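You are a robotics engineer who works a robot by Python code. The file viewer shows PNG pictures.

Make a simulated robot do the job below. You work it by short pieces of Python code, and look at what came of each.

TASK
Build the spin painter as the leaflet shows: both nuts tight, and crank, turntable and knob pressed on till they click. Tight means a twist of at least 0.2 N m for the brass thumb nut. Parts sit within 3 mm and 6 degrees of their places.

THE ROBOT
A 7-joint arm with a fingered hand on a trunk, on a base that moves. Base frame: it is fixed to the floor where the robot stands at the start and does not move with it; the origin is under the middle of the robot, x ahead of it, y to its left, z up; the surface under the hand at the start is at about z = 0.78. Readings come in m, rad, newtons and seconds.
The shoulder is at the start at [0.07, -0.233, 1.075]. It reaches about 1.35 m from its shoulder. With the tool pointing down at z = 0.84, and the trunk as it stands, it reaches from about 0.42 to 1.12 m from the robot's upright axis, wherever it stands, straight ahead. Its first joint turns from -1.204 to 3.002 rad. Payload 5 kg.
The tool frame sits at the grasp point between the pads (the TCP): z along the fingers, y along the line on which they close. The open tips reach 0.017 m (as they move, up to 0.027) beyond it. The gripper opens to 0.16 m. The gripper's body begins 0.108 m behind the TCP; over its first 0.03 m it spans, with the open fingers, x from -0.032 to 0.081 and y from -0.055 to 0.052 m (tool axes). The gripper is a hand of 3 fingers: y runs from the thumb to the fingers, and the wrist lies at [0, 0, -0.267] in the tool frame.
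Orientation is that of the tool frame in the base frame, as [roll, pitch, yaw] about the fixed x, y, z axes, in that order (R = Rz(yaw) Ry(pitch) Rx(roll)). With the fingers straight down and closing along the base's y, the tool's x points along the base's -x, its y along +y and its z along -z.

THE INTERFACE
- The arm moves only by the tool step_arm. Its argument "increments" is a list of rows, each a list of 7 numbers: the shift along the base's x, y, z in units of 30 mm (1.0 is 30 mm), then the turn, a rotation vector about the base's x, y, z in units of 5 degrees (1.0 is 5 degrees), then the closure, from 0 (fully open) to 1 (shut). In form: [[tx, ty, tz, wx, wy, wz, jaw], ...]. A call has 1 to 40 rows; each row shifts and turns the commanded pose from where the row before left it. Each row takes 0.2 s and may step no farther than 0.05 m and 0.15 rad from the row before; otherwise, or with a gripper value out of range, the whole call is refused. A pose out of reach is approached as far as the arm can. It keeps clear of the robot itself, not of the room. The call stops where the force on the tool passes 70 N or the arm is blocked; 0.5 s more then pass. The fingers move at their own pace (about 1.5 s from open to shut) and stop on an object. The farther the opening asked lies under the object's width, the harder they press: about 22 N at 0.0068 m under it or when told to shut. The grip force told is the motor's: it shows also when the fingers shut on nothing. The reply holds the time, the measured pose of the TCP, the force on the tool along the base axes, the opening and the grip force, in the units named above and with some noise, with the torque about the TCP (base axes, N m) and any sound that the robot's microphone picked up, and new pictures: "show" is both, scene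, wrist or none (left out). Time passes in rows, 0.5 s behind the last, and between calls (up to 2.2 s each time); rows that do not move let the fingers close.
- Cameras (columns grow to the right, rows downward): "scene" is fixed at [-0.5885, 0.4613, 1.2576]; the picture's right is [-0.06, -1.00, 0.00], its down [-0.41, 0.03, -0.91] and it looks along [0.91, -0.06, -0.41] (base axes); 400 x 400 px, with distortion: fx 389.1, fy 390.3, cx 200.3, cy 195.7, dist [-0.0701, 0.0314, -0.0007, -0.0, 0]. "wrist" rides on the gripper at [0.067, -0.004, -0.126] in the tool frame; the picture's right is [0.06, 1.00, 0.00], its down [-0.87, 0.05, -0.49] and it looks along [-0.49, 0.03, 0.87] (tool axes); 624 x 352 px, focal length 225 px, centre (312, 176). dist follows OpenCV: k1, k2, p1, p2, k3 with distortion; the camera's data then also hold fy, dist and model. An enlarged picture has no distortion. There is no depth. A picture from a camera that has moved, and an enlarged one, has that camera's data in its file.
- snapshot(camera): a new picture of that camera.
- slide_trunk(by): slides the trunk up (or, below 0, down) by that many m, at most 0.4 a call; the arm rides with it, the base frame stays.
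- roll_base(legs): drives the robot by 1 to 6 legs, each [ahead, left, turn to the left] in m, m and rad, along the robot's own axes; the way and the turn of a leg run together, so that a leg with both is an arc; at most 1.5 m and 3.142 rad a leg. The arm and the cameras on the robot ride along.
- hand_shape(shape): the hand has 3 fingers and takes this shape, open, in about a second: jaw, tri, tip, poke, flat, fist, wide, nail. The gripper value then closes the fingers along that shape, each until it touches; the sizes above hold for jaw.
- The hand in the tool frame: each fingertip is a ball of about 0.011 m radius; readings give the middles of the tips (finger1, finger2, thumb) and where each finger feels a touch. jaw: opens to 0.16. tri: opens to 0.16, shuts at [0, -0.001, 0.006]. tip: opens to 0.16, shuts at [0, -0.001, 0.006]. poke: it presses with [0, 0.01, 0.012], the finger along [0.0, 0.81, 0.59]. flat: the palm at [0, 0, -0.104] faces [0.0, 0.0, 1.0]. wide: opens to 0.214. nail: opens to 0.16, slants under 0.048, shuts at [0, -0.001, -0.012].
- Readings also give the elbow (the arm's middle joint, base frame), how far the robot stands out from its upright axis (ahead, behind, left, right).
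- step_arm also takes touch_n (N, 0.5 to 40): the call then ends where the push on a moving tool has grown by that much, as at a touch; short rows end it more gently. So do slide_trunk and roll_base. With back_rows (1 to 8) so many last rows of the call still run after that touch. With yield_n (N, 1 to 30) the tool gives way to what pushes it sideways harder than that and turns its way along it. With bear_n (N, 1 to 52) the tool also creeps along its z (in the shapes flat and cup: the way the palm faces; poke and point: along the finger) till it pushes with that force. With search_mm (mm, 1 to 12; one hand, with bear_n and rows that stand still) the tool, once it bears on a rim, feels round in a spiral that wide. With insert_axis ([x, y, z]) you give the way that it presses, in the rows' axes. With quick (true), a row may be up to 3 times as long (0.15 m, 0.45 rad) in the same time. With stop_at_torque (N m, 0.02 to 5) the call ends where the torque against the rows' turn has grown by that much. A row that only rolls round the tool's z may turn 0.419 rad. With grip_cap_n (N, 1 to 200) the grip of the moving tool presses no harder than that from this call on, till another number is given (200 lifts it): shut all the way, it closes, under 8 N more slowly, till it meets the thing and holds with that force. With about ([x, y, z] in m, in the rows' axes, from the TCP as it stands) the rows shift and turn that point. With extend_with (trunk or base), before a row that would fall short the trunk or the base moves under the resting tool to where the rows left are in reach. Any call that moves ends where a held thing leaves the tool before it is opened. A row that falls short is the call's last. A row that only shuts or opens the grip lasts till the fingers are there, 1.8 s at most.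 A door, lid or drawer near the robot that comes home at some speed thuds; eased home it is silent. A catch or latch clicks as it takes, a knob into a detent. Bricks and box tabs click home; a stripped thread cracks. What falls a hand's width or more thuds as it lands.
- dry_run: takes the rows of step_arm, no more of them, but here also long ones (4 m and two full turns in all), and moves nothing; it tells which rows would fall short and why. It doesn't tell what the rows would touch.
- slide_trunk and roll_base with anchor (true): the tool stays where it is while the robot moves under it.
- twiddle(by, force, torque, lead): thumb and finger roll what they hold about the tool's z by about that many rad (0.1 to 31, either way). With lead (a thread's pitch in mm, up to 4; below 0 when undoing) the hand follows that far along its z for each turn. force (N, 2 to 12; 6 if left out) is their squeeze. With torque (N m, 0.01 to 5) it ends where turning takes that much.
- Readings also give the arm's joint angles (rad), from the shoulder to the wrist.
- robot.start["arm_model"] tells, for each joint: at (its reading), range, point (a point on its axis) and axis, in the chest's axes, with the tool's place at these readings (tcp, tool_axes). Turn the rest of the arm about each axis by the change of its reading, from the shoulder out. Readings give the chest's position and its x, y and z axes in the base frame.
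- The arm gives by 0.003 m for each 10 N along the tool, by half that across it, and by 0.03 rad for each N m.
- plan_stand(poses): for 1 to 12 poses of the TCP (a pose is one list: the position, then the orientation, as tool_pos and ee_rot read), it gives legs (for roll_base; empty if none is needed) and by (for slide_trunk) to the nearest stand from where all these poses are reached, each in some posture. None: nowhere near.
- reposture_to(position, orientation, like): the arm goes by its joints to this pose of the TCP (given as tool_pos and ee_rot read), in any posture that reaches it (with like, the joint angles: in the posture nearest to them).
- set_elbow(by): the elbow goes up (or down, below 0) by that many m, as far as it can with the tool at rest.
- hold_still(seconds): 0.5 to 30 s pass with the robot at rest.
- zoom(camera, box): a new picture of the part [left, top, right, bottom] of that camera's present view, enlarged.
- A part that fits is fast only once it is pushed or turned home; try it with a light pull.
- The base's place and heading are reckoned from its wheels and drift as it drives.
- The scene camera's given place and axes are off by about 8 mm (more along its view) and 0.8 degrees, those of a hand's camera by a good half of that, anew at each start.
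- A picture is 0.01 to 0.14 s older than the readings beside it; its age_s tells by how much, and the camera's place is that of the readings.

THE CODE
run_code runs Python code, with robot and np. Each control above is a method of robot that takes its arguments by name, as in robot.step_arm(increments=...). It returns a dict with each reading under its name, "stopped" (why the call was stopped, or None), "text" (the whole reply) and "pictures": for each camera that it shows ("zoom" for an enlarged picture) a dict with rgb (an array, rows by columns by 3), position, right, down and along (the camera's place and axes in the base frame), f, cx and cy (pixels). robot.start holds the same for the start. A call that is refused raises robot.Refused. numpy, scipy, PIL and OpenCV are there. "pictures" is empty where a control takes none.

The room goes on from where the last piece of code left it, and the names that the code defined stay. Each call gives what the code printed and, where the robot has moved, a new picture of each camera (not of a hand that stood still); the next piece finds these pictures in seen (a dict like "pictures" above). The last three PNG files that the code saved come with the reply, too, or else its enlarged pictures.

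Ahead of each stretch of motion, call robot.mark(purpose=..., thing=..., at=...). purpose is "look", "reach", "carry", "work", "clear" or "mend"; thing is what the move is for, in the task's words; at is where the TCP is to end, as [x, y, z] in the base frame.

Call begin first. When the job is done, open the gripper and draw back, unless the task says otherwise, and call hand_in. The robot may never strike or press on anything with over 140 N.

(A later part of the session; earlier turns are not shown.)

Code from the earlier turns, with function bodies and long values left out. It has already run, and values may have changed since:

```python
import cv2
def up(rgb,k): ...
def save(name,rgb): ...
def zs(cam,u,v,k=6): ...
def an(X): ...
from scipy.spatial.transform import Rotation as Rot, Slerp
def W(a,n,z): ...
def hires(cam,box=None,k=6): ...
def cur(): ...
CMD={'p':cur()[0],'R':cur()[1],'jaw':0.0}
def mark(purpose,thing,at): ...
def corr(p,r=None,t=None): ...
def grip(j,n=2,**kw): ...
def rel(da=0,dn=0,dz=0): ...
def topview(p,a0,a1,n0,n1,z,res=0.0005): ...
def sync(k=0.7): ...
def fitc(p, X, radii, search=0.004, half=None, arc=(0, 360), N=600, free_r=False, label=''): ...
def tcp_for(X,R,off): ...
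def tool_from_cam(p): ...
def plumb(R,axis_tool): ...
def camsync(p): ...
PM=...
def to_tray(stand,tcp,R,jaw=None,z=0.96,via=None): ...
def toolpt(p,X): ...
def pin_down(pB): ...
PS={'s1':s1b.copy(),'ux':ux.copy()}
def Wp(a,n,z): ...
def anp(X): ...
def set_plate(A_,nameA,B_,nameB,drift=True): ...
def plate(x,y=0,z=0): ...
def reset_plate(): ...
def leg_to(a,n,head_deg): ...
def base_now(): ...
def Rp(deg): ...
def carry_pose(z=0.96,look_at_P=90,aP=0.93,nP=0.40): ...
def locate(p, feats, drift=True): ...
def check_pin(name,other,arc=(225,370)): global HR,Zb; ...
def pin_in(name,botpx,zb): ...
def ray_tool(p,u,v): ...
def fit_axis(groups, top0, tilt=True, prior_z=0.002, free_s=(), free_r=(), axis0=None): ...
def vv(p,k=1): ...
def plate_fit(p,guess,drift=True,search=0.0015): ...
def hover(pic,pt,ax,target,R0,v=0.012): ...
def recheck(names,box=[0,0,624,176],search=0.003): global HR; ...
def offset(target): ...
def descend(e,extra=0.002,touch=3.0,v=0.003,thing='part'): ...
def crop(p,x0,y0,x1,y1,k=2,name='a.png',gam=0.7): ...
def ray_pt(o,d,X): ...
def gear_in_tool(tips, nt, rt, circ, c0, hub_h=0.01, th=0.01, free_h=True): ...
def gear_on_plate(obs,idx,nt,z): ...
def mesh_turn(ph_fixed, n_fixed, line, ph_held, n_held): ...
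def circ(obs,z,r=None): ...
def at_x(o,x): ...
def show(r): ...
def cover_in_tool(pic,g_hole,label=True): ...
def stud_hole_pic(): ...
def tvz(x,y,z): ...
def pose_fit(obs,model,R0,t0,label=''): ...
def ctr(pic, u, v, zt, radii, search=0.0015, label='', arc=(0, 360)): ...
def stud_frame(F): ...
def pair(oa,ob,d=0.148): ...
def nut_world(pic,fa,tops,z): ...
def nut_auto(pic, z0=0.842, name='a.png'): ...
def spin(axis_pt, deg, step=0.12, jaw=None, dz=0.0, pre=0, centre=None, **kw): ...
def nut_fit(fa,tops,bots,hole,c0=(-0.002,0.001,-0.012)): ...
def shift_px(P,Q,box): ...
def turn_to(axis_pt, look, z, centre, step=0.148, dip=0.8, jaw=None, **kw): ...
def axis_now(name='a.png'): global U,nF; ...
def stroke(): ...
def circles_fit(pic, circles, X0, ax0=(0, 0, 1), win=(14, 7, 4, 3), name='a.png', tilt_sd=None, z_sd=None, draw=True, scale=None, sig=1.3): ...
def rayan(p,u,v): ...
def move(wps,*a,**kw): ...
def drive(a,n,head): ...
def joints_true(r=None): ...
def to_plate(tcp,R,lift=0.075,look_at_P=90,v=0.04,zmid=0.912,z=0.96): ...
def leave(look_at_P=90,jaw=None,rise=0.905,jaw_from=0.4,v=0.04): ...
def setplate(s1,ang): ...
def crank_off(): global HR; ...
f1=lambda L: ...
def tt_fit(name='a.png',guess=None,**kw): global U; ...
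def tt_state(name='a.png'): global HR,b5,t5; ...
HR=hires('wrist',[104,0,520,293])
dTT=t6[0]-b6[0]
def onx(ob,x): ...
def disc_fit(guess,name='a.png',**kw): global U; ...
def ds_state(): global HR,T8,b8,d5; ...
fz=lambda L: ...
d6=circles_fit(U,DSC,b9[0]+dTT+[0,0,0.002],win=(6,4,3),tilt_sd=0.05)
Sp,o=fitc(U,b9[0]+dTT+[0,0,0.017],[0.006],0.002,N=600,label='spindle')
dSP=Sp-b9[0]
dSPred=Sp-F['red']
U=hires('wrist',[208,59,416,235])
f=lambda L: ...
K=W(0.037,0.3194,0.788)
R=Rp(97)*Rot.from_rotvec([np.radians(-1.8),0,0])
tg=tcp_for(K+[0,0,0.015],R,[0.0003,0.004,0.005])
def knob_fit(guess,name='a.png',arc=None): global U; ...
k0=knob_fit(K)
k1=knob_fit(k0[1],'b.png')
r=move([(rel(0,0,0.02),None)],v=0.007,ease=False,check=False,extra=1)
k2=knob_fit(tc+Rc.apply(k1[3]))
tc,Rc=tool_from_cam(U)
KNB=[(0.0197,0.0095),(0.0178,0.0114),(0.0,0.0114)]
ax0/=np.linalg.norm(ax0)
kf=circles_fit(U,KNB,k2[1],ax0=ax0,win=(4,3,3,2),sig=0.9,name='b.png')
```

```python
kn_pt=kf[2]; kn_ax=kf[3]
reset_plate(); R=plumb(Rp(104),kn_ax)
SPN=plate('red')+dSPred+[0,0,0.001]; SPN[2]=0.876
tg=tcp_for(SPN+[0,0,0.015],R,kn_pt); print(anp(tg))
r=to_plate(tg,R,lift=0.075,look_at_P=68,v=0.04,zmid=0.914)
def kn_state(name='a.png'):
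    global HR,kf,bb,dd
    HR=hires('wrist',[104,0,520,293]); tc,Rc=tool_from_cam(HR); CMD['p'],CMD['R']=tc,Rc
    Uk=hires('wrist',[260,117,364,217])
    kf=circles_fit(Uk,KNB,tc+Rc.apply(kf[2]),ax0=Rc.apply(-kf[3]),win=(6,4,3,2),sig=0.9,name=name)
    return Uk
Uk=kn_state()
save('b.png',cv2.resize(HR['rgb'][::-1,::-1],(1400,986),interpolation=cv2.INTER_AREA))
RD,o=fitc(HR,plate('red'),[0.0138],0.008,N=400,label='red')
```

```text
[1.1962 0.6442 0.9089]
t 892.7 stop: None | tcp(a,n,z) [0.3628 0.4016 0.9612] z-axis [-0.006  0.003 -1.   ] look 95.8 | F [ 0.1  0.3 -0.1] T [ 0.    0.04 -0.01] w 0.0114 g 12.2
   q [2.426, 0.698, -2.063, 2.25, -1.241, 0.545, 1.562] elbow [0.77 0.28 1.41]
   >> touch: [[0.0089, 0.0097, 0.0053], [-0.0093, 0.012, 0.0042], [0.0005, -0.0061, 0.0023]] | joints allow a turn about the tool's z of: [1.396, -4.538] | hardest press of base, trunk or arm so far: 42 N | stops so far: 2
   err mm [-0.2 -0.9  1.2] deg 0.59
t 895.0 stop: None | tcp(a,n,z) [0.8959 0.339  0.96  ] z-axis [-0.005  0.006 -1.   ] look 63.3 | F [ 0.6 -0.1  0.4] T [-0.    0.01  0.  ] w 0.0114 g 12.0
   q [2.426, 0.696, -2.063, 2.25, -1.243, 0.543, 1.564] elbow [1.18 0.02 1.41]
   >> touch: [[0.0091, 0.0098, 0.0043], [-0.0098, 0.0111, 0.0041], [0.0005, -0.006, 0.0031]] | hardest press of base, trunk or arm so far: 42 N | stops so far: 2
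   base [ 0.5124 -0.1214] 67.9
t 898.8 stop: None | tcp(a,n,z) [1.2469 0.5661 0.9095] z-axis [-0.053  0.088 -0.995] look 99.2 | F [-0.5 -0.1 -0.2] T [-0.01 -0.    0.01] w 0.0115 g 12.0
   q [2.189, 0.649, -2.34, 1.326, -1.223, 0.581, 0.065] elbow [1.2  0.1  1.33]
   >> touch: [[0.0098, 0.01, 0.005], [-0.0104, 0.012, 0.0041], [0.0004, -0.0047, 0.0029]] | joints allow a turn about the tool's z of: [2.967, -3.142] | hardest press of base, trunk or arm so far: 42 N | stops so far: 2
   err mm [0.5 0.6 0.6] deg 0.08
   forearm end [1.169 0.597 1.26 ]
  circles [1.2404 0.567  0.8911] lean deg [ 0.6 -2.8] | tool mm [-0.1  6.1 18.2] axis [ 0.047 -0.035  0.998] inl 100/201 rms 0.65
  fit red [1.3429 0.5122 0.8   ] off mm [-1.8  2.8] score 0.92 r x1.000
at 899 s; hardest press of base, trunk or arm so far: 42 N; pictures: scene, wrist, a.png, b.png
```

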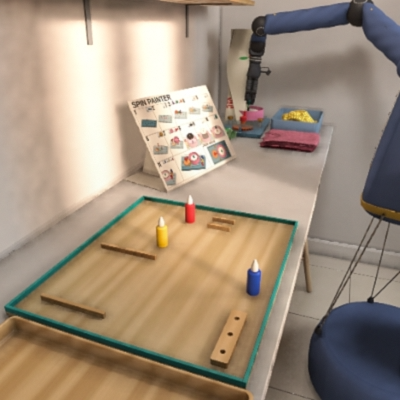

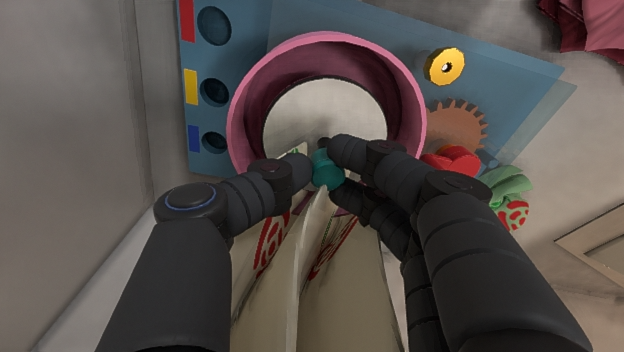

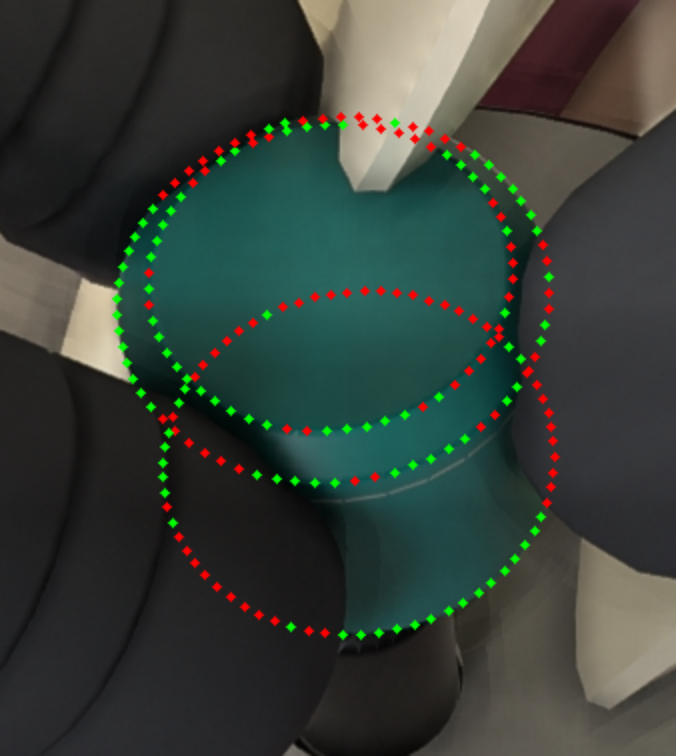

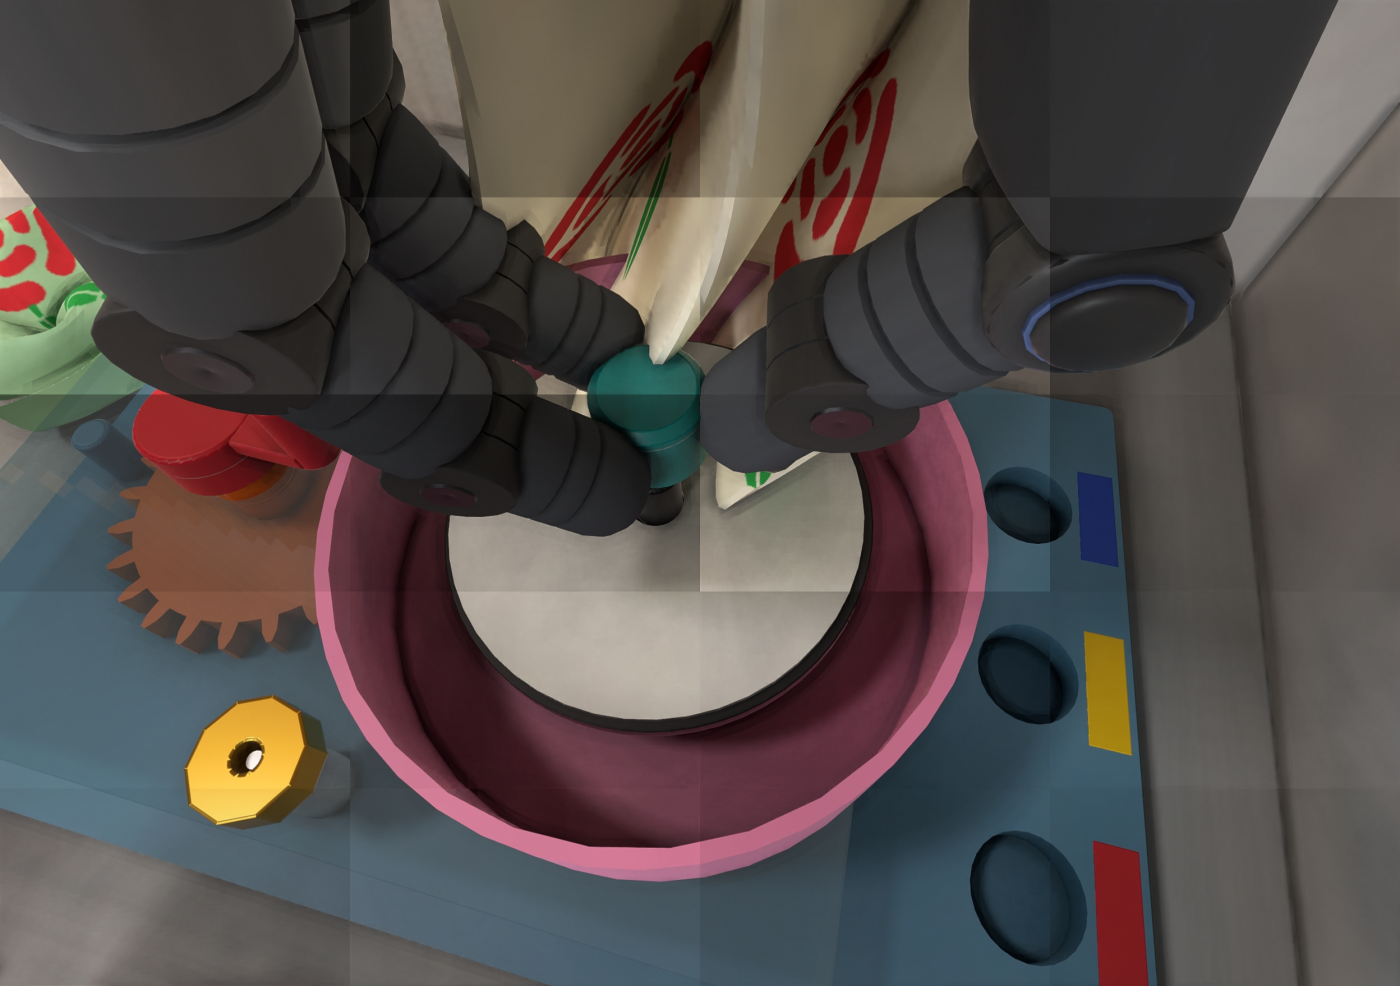

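```python
def spindle_now(guess):
    global dd
    X,o=fitc(HR,guess,[0.05],0.003,N=800,arc=(200,370),label='disc')
    dd=circles_fit(HR,[(0,0.05),(-0.002,0.052)][:1],X,win=(5,4,3),tilt_sd=0.002,name='b.png')
    return dd[0]+(Sp-d6[0])*[1,1,0]+[0,0,0.016]
SPN=spindle_now(np.r_[(RD+dSPred)[:2],0.8602]); print(an(SPN),an(RD+dSPred))
R=plumb(CMD['R'],kf[3])
r=move([(tcp_for(SPN+[0,0,0.008],R,kf[2]),R),(tcp_for(SPN+[0,0,0.003],R,kf[2]),R)],v=0.005,w=0.03,blend=0.003,extra=1)
Uk=kn_state(); SPN=spindle_now(dd[0]); print('off',(an(SPN-kf[0])*1000).round(1))
```

```text
fit disc [1.2381 0.5683 0.8602] off mm [0.3 0.2] score 1.00 r x1.000
  circles [1.238  0.5683 0.8596] lean deg [ 0. -0.] | tool mm [ 1.2  7.  49.7] axis [ 0.096 -0.037  0.995] inl 121/200 rms 0.52
[1.2385 0.568  0.8756] [1.2378 0.568  0.8764]
t 900.1 stop: None | tcp(a,n,z) [1.2462 0.567  0.8978] z-axis [-0.047  0.044 -0.998] look 99.3 | F [-1.2  0.4  0.3] T [ 0.    0.02 -0.02] w 0.0115 g 11.8
   q [2.168, 0.616, -2.356, 1.295, -1.246, 0.599, 0.047] elbow [1.18 0.12 1.32]
   >> touch: [[0.0096, 0.0101, 0.0045], [-0.01, 0.0124, 0.005], [-0.0001, -0.0057, 0.0034]] | joints allow a turn about the tool's z of: [2.967, -3.142] | hardest press of base, trunk or arm so far: 42 N | stops so far: 2
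   err mm [ 0.9 -1.1  1.2] deg 0.37
  circles [1.2398 0.5678 0.8806] lean deg [-0.6  0.2] | tool mm [-0.1  6.  18.2] axis [ 0.054 -0.046  0.997] inl 110/201 rms 0.70
  fit disc [1.2384 0.5681 0.8596] off mm [ 0.4 -0.2] score 0.94 r x1.000
  circles [1.2385 0.5681 0.8614] lean deg [ 0. -0.] | tool mm [ 0.3  6.6 37.4] axis [ 0.049 -0.037  0.998] inl 117/200 rms 0.54
off [-0.8  0.  -3.2]
at 900 s; hardest press of base, trunk or arm so far: 42 N; pictures: scene, wrist, a.png, b.png
```

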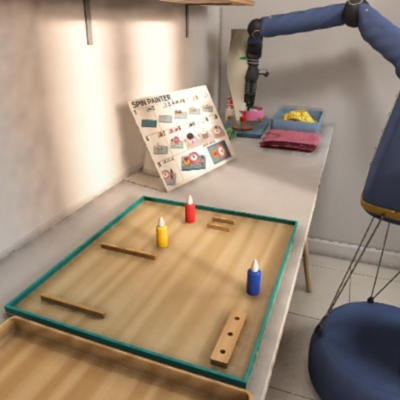

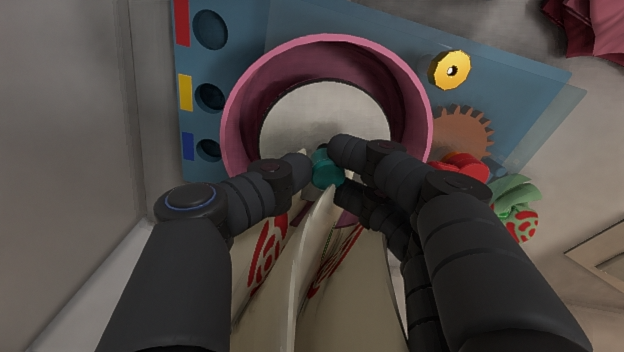

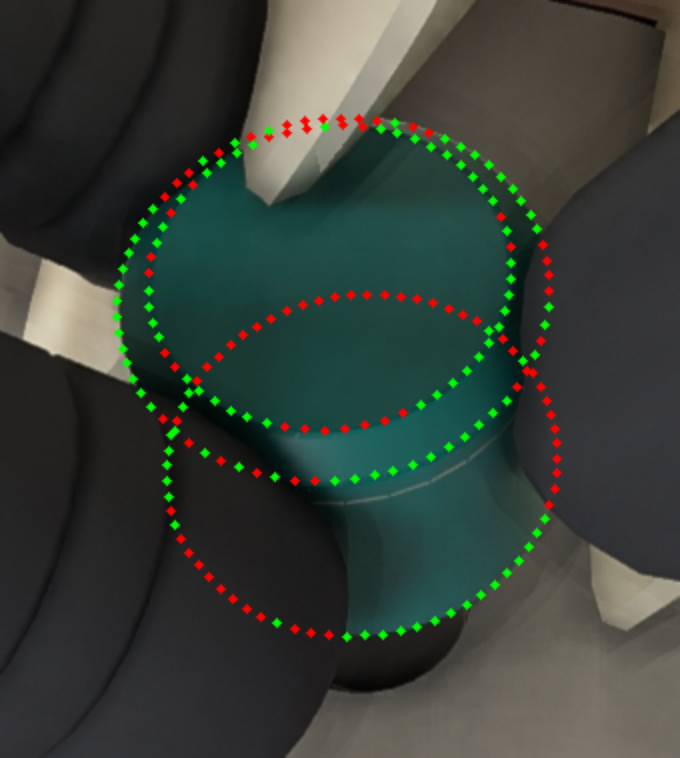

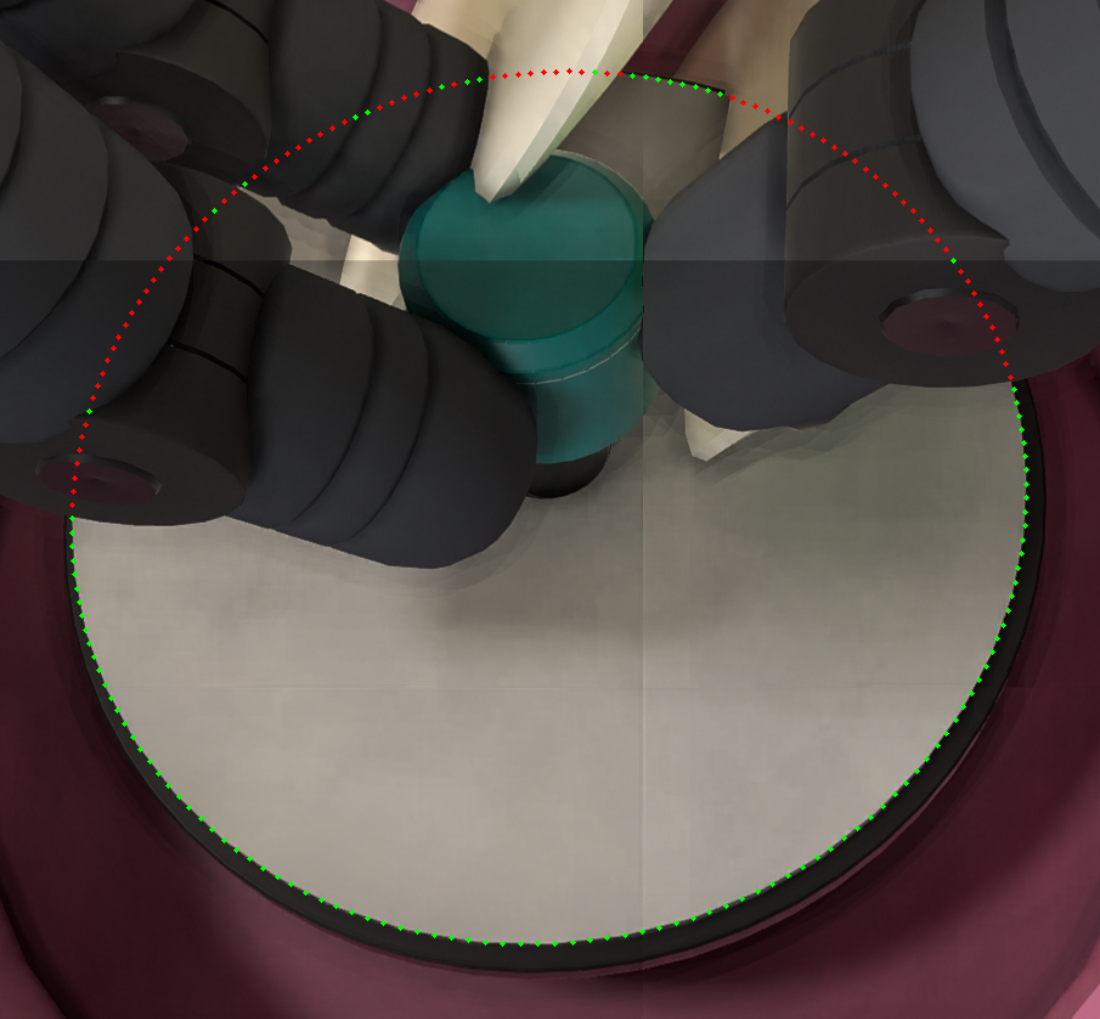

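```python
e=SPN-kf[0]+W(0,-0.0001,0); p=CMD['p'].copy(); z0=cur()[0][2]
mark('work','teal knob',p+e-[0,0,0.016])
r=move([(p+np.r_[e[:2],-0.001],None),(p+e-[0,0,0.018],None)],v=0.0025,blend=0,ease=False,touch_n=3,check=False)
print('down',(z0-cur()[0][2])*1000)
Uk=kn_state(); SPN=spindle_now(dd[0]); print('off',(an(SPN-kf[0])*1000).round(1))
```

```text
t 902.5 stop: stopped in row 9: the force on the tool changed by as much as was asked; the commanded pose now lies on the row's line, as far along as the tool got | tcp(a,n,z) [1.2458 0.567  0.8807] z-axis [-0.044  0.045 -0.998] look 99.2 | F [ 1.9 -0.3 -0.9] T [-0.02  0.01 -0.01] w 0.0114 g 12.1
   q [2.154, 0.618, -2.367, 1.307, -1.216, 0.588, 0.066] elbow [1.19 0.12 1.32]
   >> touch: [[0.0085, 0.0101, 0.0049], [-0.0096, 0.0126, 0.0041], [0.0002, -0.007, 0.0048]] | joints allow a turn about the tool's z of: [2.967, -3.142] | heard: snap | hardest press of base, trunk or arm so far: 42 N | stops so far: 2 | stopped in row 9: the force on the tool changed by as much as was asked; the commanded pose now lies on the row's line, as far along as the tool got
   err mm [-0.  -0.8  3.4] deg 0.19
down 17.100000000000005
  circles [1.2396 0.5687 0.8621] lean deg [ 0.5 -0.1] | tool mm [ 0.   6.  17.9] axis [ 0.046 -0.028  0.999] inl 105/201 rms 0.70
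  fit disc [1.2391 0.5688 0.8614] off mm [0.6 0.7] score 0.94 r x1.000
  circles [1.2391 0.5688 0.8607] lean deg [ 0. -0.] | tool mm [-0.1  6.5 19.2] axis [ 0.049 -0.036  0.998] inl 99/200 rms 0.65
off [-0.1 -0.2 14.7]
at 903 s; hardest press of base, trunk or arm so far: 42 N; pictures: scene, wrist, a.png, b.png
```

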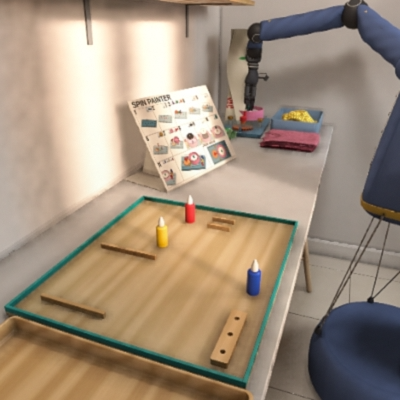

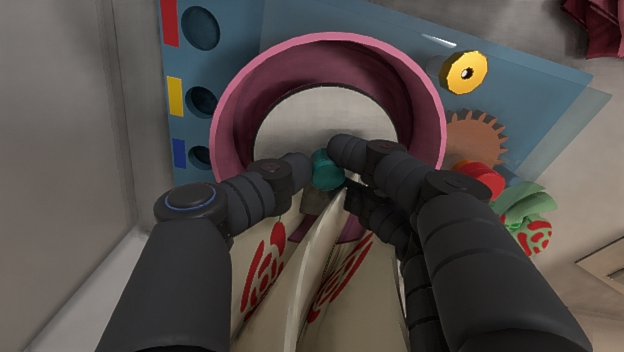

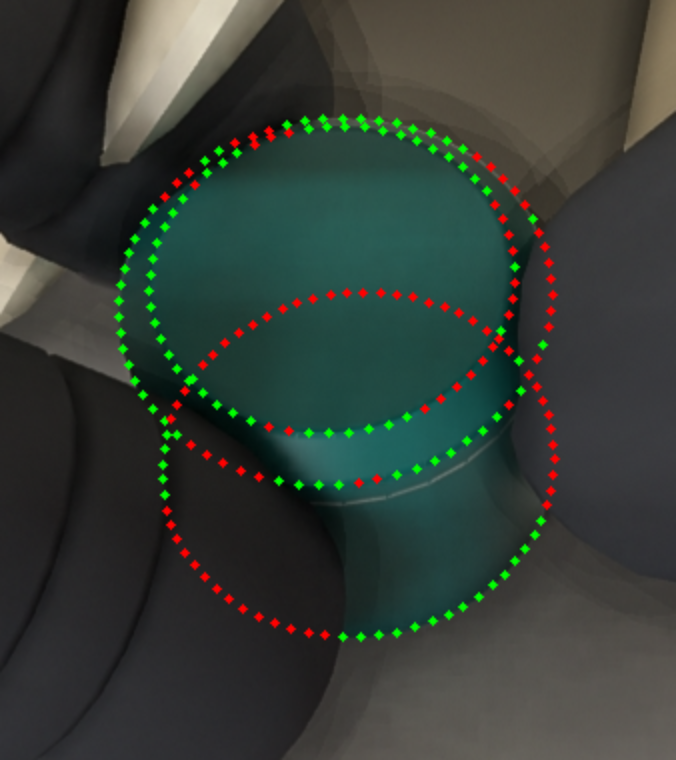

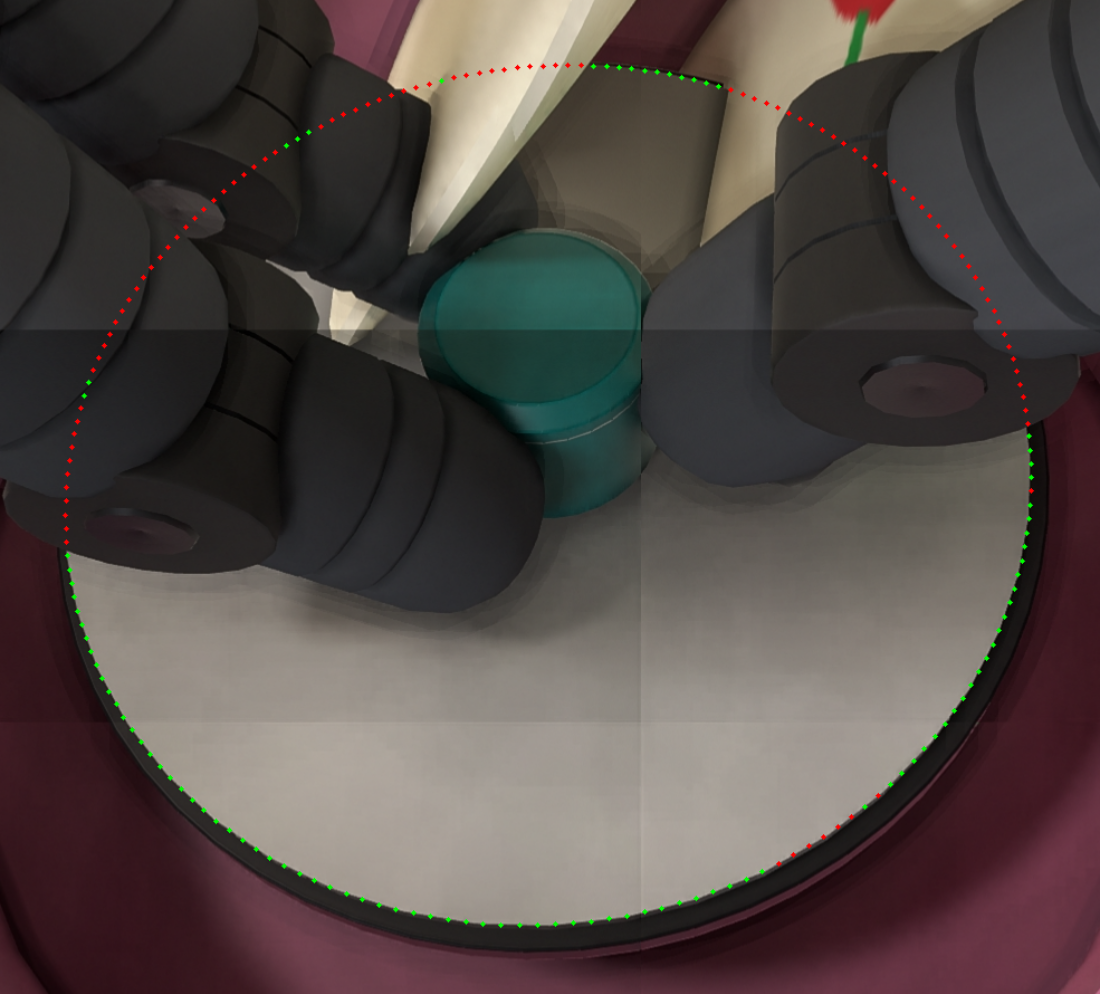

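```python
def rimz():
    b=circles_fit(HR,[(0,0.0745)],dd[0]-dTT-[0,0,0.002],win=(14,7,4,3),tilt_sd=0.002,draw=False); print('  disc - rim z',round((dd[0][2]-b[0][2])*1000,1),' knob - disc z',round((kf[0][2]-dd[0][2])*1000,1)); return b
b10=rimz(); A=zs('scene',250,122,6)['rgb']
p=CMD['p'].copy(); mark('work','teal knob',p)
r=move([(p+[0,0,0.0032],None)],v=0.002,blend=0,ease=False,touch_n=5,check=False)
Uk=kn_state(); SPN=spindle_now(dd[0]+[0,0,0.003])
b11=circles_fit(HR,[(0,0.0745)],b10[0],win=(14,7,4,3),tilt_sd=0.002,draw=False); print('  disc - rim z',round((dd[0][2]-b11[0][2])*1000,1),' knob - disc z',round((kf[0][2]-dd[0][2])*1000,1))
B=zs('scene',250,122,6)['rgb']
save('a.png',np.hstack([up(A[110:290,120:295].copy(),4),up(B[110:290,120:295].copy(),4)]))
```

```text
circles [1.2393 0.5664 0.873 ] lean deg [-0. -0.] | tool mm [1.7 7.1 6.9] axis [ 0.049 -0.036  0.998] inl 115/200 rms 0.73
  disc - rim z -12.3  knob - disc z 1.3
t 904.0 stop: None | tcp(a,n,z) [1.2452 0.5663 0.8824] z-axis [-0.045  0.043 -0.998] look 99.2 | F [ 1.   0.2 -0.8] T [-0.03  0.01  0.01] w 0.0113 g 11.9
   q [2.157, 0.62, -2.365, 1.309, -1.22, 0.588, 0.065] elbow [1.19 0.12 1.32]
   >> touch: [[0.0091, 0.0097, 0.0044], [-0.0105, 0.0112, 0.0039], [-0.0007, -0.0075, 0.0046]] | joints allow a turn about the tool's z of: [2.967, -3.142] | hardest press of base, trunk or arm so far: 42 N | stops so far: 2
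   err mm [-1.2 -2.6 -0.5] deg 0.1
  circles [1.2391 0.5676 0.8646] lean deg [ 0.5 -1. ] | tool mm [-0.1  5.9 17.7] axis [ 0.032 -0.032  0.999] inl 115/201 rms 0.70
  fit disc [1.2386 0.5675 0.8637] off mm [-0.5 -1.3] score 0.93 r x1.000
  circles [1.2385 0.5676 0.8624] lean deg [0. 0.] | tool mm [-0.2  6.4 20. ] axis [ 0.051 -0.036  0.998] inl 83/200 rms 0.59
  circles [1.2387 0.566  0.8726] lean deg [-0. -0.] | tool mm [0.9 6.8 9.7] axis [ 0.051 -0.037  0.998] inl 109/200 rms 0.72
  disc - rim z -10.2  knob - disc z 2.2
at 904 s; hardest press of base, trunk or arm so far: 42 N; pictures: scene, wrist, b.png, a.png
```

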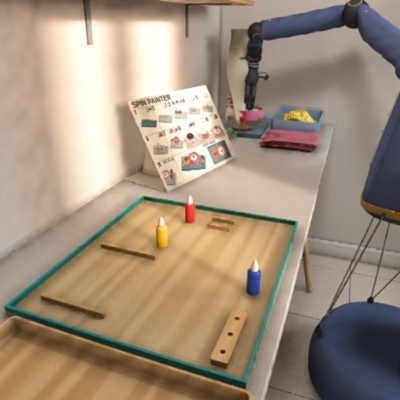

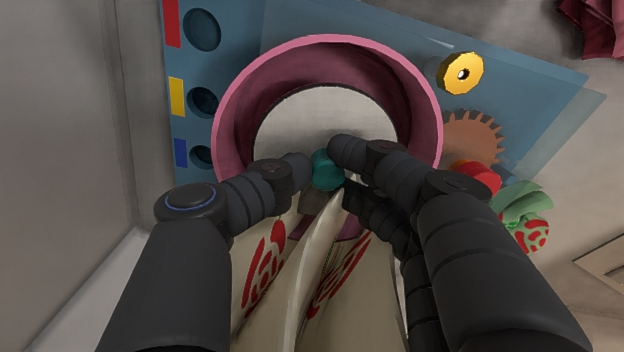

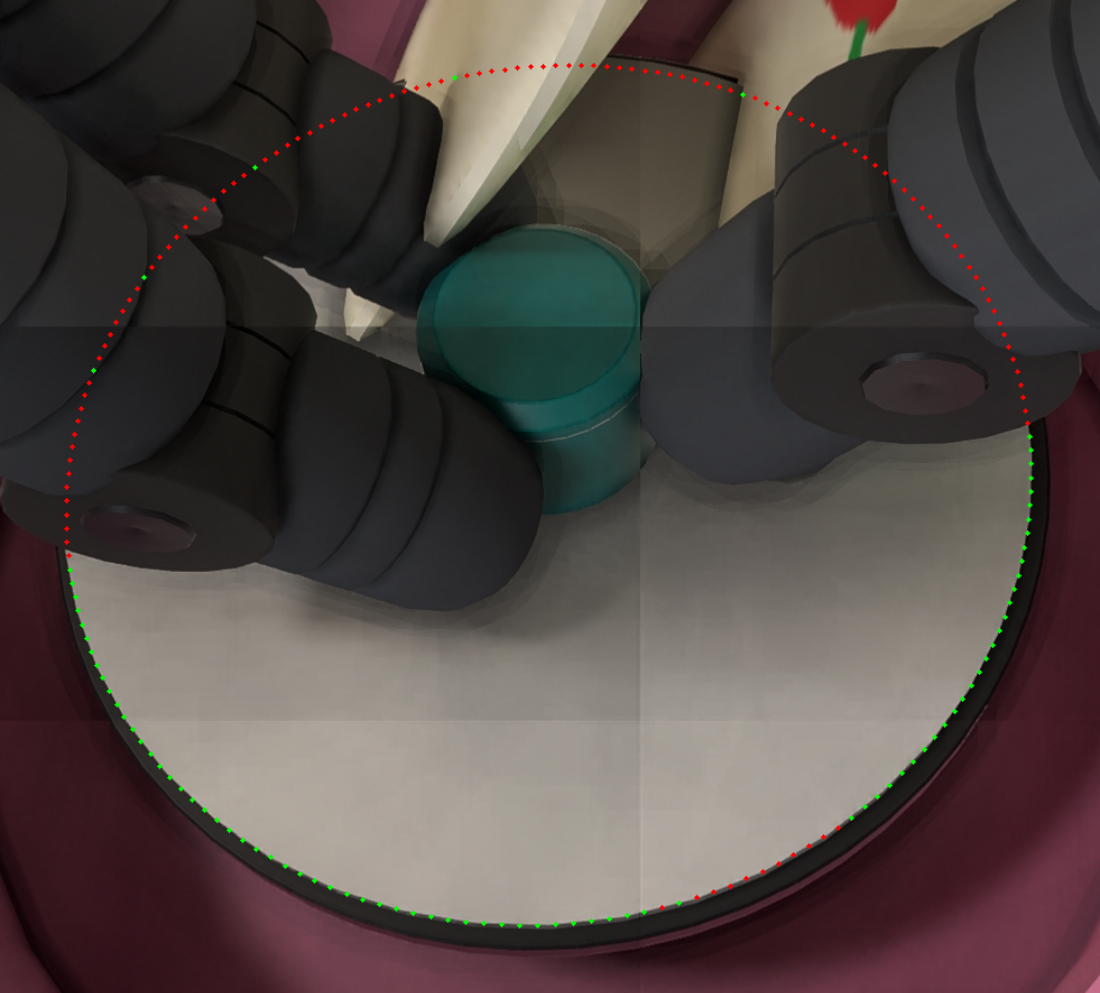

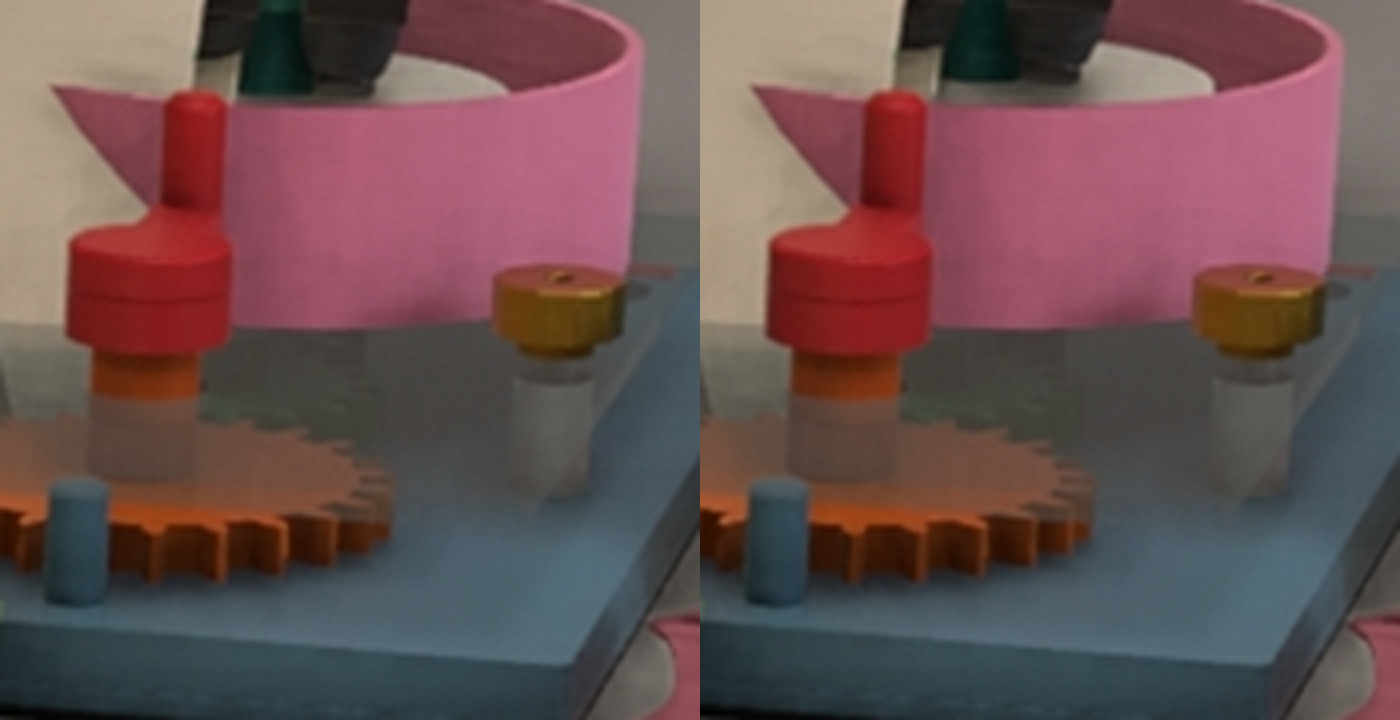

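```python
r=move([(CMD['p']-[0,0,0.0045],None)],v=0.002,blend=0,ease=False,touch_n=3,check=False)
mark('clear','teal knob',CMD['p']+[0,0,0.028])
r=grip(0.80,2)
r=move([(np.r_[CMD['p'][:2],0.91],None)],v=0.015,check=False)
U=hires('wrist',[0,0,624,352]); U_k=U
save('a.png',(255*(cv2.resize(U['rgb'][::-1,::-1],(1400,790),interpolation=cv2.INTER_AREA)/255.)**0.75).astype(np.uint8))
F={}
for k in ('red','yel','blue'): F[k],o=fitc(U,plate(k),[0.0138],0.005,N=400,label=k)
F['og'],o=fitc(U,plate('og'),[0.0435],0.004,N=800,arc=(190,320),label='root')
locate(U,F)
c=an(F['yel']); tv=topview(corr(U),c[0]-0.06,c[0]+0.16,c[1]-0.11,c[1]+0.11,0.78,res=0.00025); tv=(255*(tv/255.)**0.6).astype(np.uint8)
for i in range(0,880,40): cv2.line(tv,(i,0),(i,10),(255,0,0),1); cv2.putText(tv,str(i//4-60),(i+2,22),0,0.35,(255,0,0),1)
save('b.png',tv)
```

```text
t 905.1 stop: None | tcp(a,n,z) [1.2454 0.567  0.8796] z-axis [-0.045  0.043 -0.998] look 99.2 | F [0.7 1.4 1.9] T [-0.02 -0.06  0.01] w 0.0114 g 11.6
   q [2.154, 0.621, -2.363, 1.311, -1.218, 0.583, 0.068] elbow [1.19 0.12 1.32]
   >> touch: [[0.009, 0.0097, 0.0053], [-0.01, 0.0117, 0.0036], [0.0019, -0.0094, 0.0065]] | joints allow a turn about the tool's z of: [2.967, -3.142] | hardest press of base, trunk or arm so far: 42 N | stops so far: 2
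   err mm [-0.3 -0.6  2. ] deg 0.09
t 907.2 stop: None | tcp(a,n,z) [1.2455 0.5674 0.8795] z-axis [-0.045  0.043 -0.998] look 99.2 | F [-0.4 -0.3  3.2] T [-0.03 -0.03  0.  ] w 0.0315 g 0.0
   q [2.154, 0.62, -2.363, 1.309, -1.218, 0.585, 0.066] elbow [1.19 0.12 1.31]
   >> mean force: [0.16, -0.18, 2.59] | touch: [[0.0214, 0.0237, 0.0181], [-0.0099, 0.0244, 0.0196], [0.0075, -0.0307, 0.0194]] | joints allow a turn about the tool's z of: [2.967, -3.142] | hardest press of base, trunk or arm so far: 42 N | stops so far: 2
t 908.3 stop: None | tcp(a,n,z) [1.2443 0.567  0.9117] z-axis [-0.046  0.042 -0.998] look 99.3 | F [-0.2  0.6  0.1] T [-0.03  0.03  0.01] w 0.0307 g 0.0
   q [2.182, 0.607, -2.36, 1.29, -1.257, 0.613, 0.042] elbow [1.18 0.12 1.33]
   >> joints allow a turn about the tool's z of: [2.967, -3.142] | hardest press of base, trunk or arm so far: 42 N | stops so far: 2
   err mm [-1.4 -0.7  1.7] deg 0.17
  fit red [1.343  0.5124 0.8   ] off mm [-1.8  3. ] score 0.88 r x1.000
  fit yel [1.3439 0.5672 0.8   ] off mm [-1.5  2.8] score 0.79 r x1.000
  fit blue [1.345  0.6221 0.8   ] off mm [-1.1  2.7] score 0.85 r x1.000
  fit root [1.1059 0.5708 0.8105] off mm [-2.   3.5] score 0.51 r x1.000
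  plate s1 [1.1064 0.5708 0.8009] angle -0.89 res mm [0.29 0.02 0.28 0.13]
at 908 s; hardest press of base, trunk or arm so far: 42 N; pictures: scene, wrist, a.png, b.png
```

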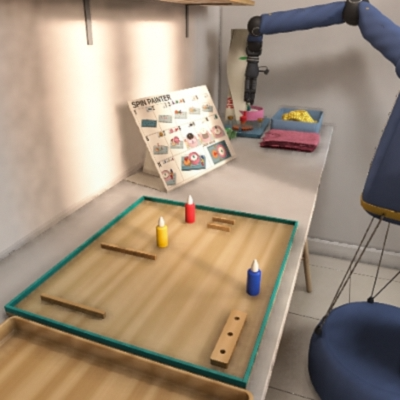

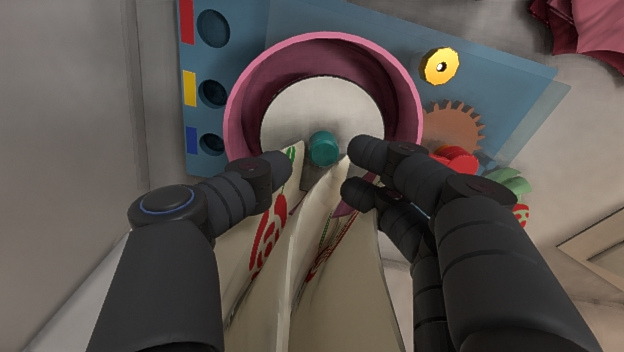

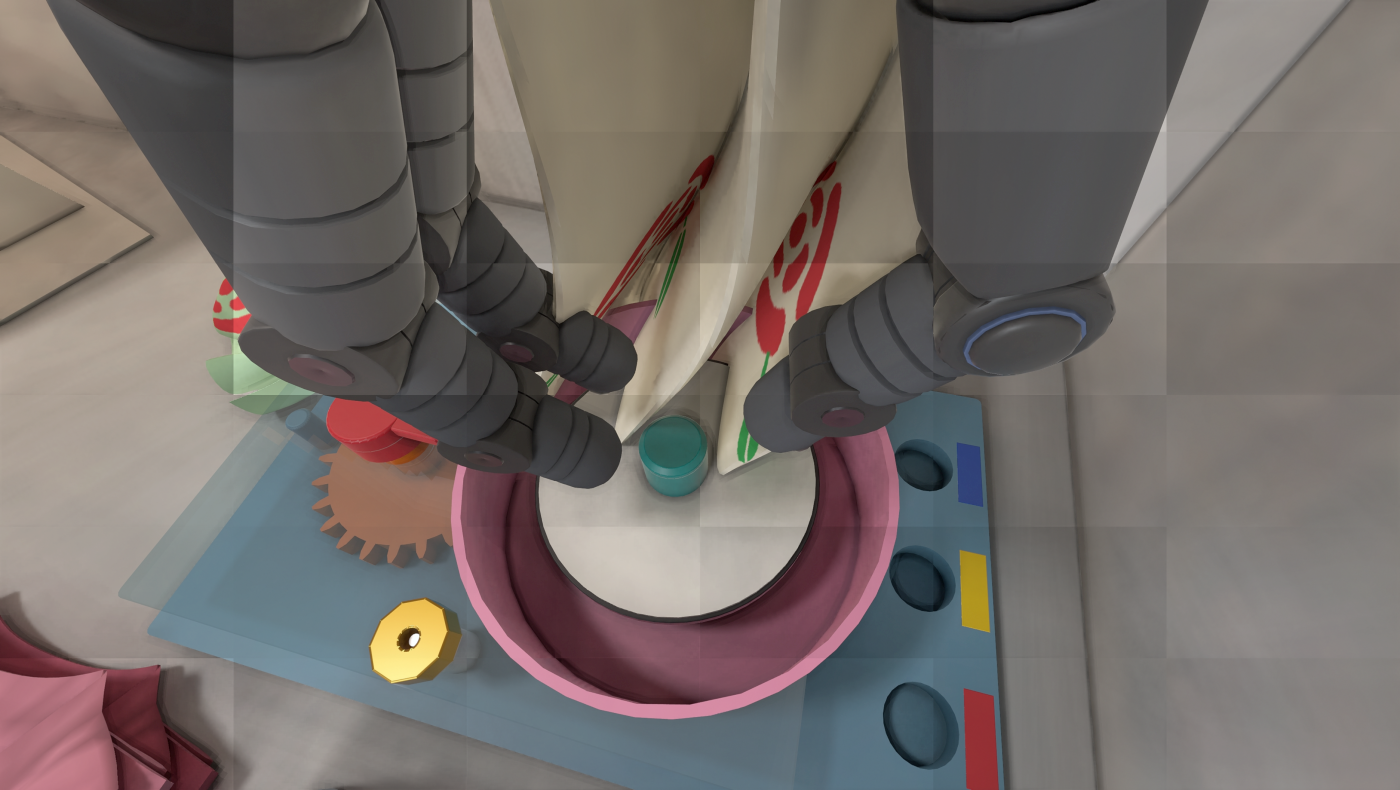

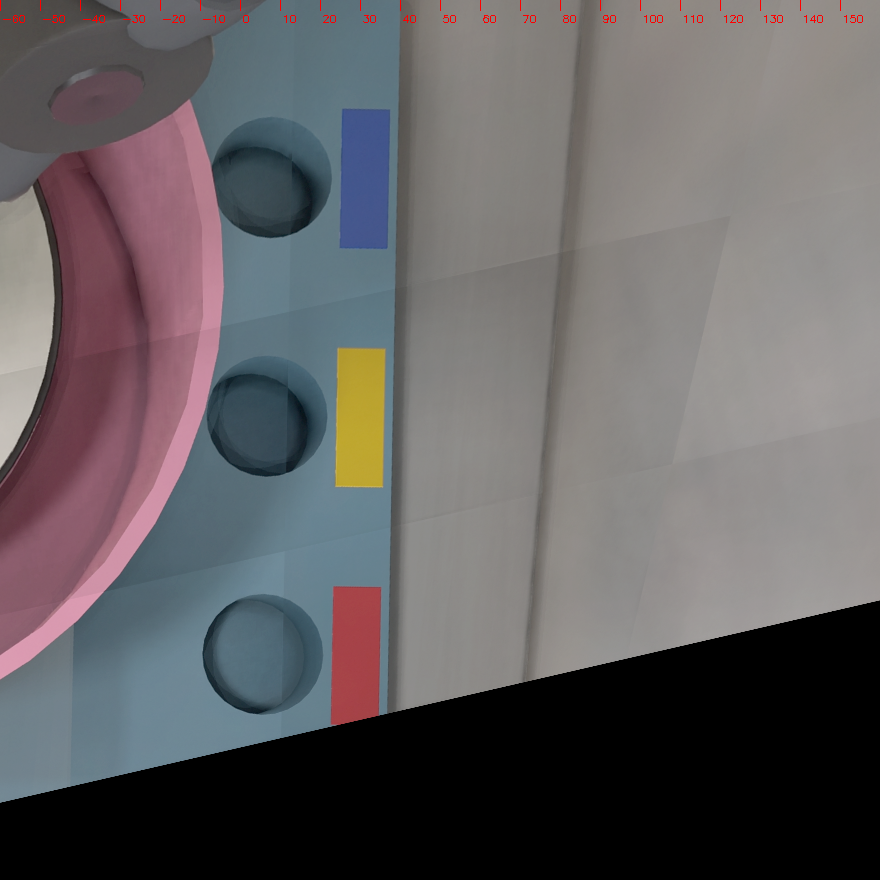

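```python
b12=circles_fit(U,[(0,0.0745)],b10[0],win=(20,10,5,3),tilt_sd=0.002,draw=False)
KT,o=fitc(U,b12[0]+dSP+[0,0,0.005],[0.0095],0.002,N=500,label='knob')
def toplate(X):
    d=np.array(X)-PS['s1']; return (float(d@PS['ux']),float(d@np.cross([0,0,1],PS['ux'])),float(d[2]))
PM['rim']=toplate(b12[0]); PM['knob']=toplate(KT); print(PM['rim'],PM['knob'])
NF,o=fitc(U,plate('nutF'),[0.0131],0.003,N=500,label='nut'); PM['nutF']=toplate(NF); print(PM['nutF'])
r=leave(look_at_P=65,jaw=0.70,rise=0.91,jaw_from=0.2)
BY=np.array([-0.027,0.533])
mark('reach','yellow bottle',Wp(*BY,0.838))
drive(0.30,-0.17,106)
R=Rp(95); tg=Wp(BY[0],BY[1],0.892)
r=move([(np.r_[(CMD['p']*0.2+tg*0.8)[:2],0.915],R),(tg,R)],blend=0.06,extra=1)
U=hires('wrist',[208,59,416,235]); save('a.png',U['rgb'][::-1,::-1])
S=hires('scene',[130,190,196,256]); save('b.png',up(S['rgb'],3))
```

```text
circles [1.2383 0.5668 0.873 ] lean deg [ 0. -0.] | tool mm [ 3.4  5.1 37.4] axis [ 0.05  -0.038  0.998] inl 114/200 rms 0.56
  fit knob [1.2373 0.5695 0.8805] off mm [-1.2  0.9] score 0.66 r x1.000
(0.1319874058797754, -0.0019862022910076714, 0.07213275251249174) (0.13091456349088837, 0.0007403146895568657, 0.07961899020784502)
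  fit nut [1.1601 0.4963 0.8414] off mm [-0.2  0.4] score 0.57 r x1.000
(0.054841159727546586, -0.0736416037844056, 0.04049999999999998)
t 911.3 stop: None | tcp(a,n,z) [0.8952 0.3431 0.9619] z-axis [ 0.002 -0.001 -1.   ] look 61.0 | F [ 0.4 -0.  -0.3] T [ 0.01 -0.03  0.02] w 0.0459 g 0.0
   q [2.416, 0.689, -2.054, 2.238, -1.258, 0.548, 1.593] elbow [1.18 0.02 1.41]
   >> joints allow a turn about the tool's z of: [1.396, -4.538] | hardest press of base, trunk or arm so far: 42 N | stops so far: 2
   err mm [-0.6  0.5  1.9] deg 0.18
t 913.7 stop: None | tcp(a,n,z) [0.3506 0.4288 0.963 ] z-axis [ 0.003 -0.004 -1.   ] look 93.9 | F [0.  0.1 0.6] T [ 0.    0.01 -0.01] w 0.0459 g 0.1
   q [2.414, 0.689, -2.053, 2.238, -1.258, 0.552, 1.6] elbow [0.76 0.32 1.4 ]
   >> hardest press of base, trunk or arm so far: 42 N | stops so far: 2
   base [ 0.2789 -0.1712] 101.0
t 916.9 stop: None | tcp(a,n,z) [0.0175 0.56   0.8909] z-axis [ 0.003 -0.002 -1.   ] look 90.4 | F [ 1.4 -0.2  0.3] T [ 0.01 -0.   -0.01] w 0.0459 g 0.0
   q [2.136, 0.086, -2.033, 1.578, -1.162, 0.559, 1.66] elbow [0.42 0.42 1.37]
   >> joints allow a turn about the tool's z of: [1.396, -4.887] | hardest press of base, trunk or arm so far: 42 N | stops so far: 2
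   err mm [ 0.8  0.3 -1.1] deg 0.24
at 917 s; hardest press of base, trunk or arm so far: 42 N; pictures: scene, wrist, a.png, b.png
```

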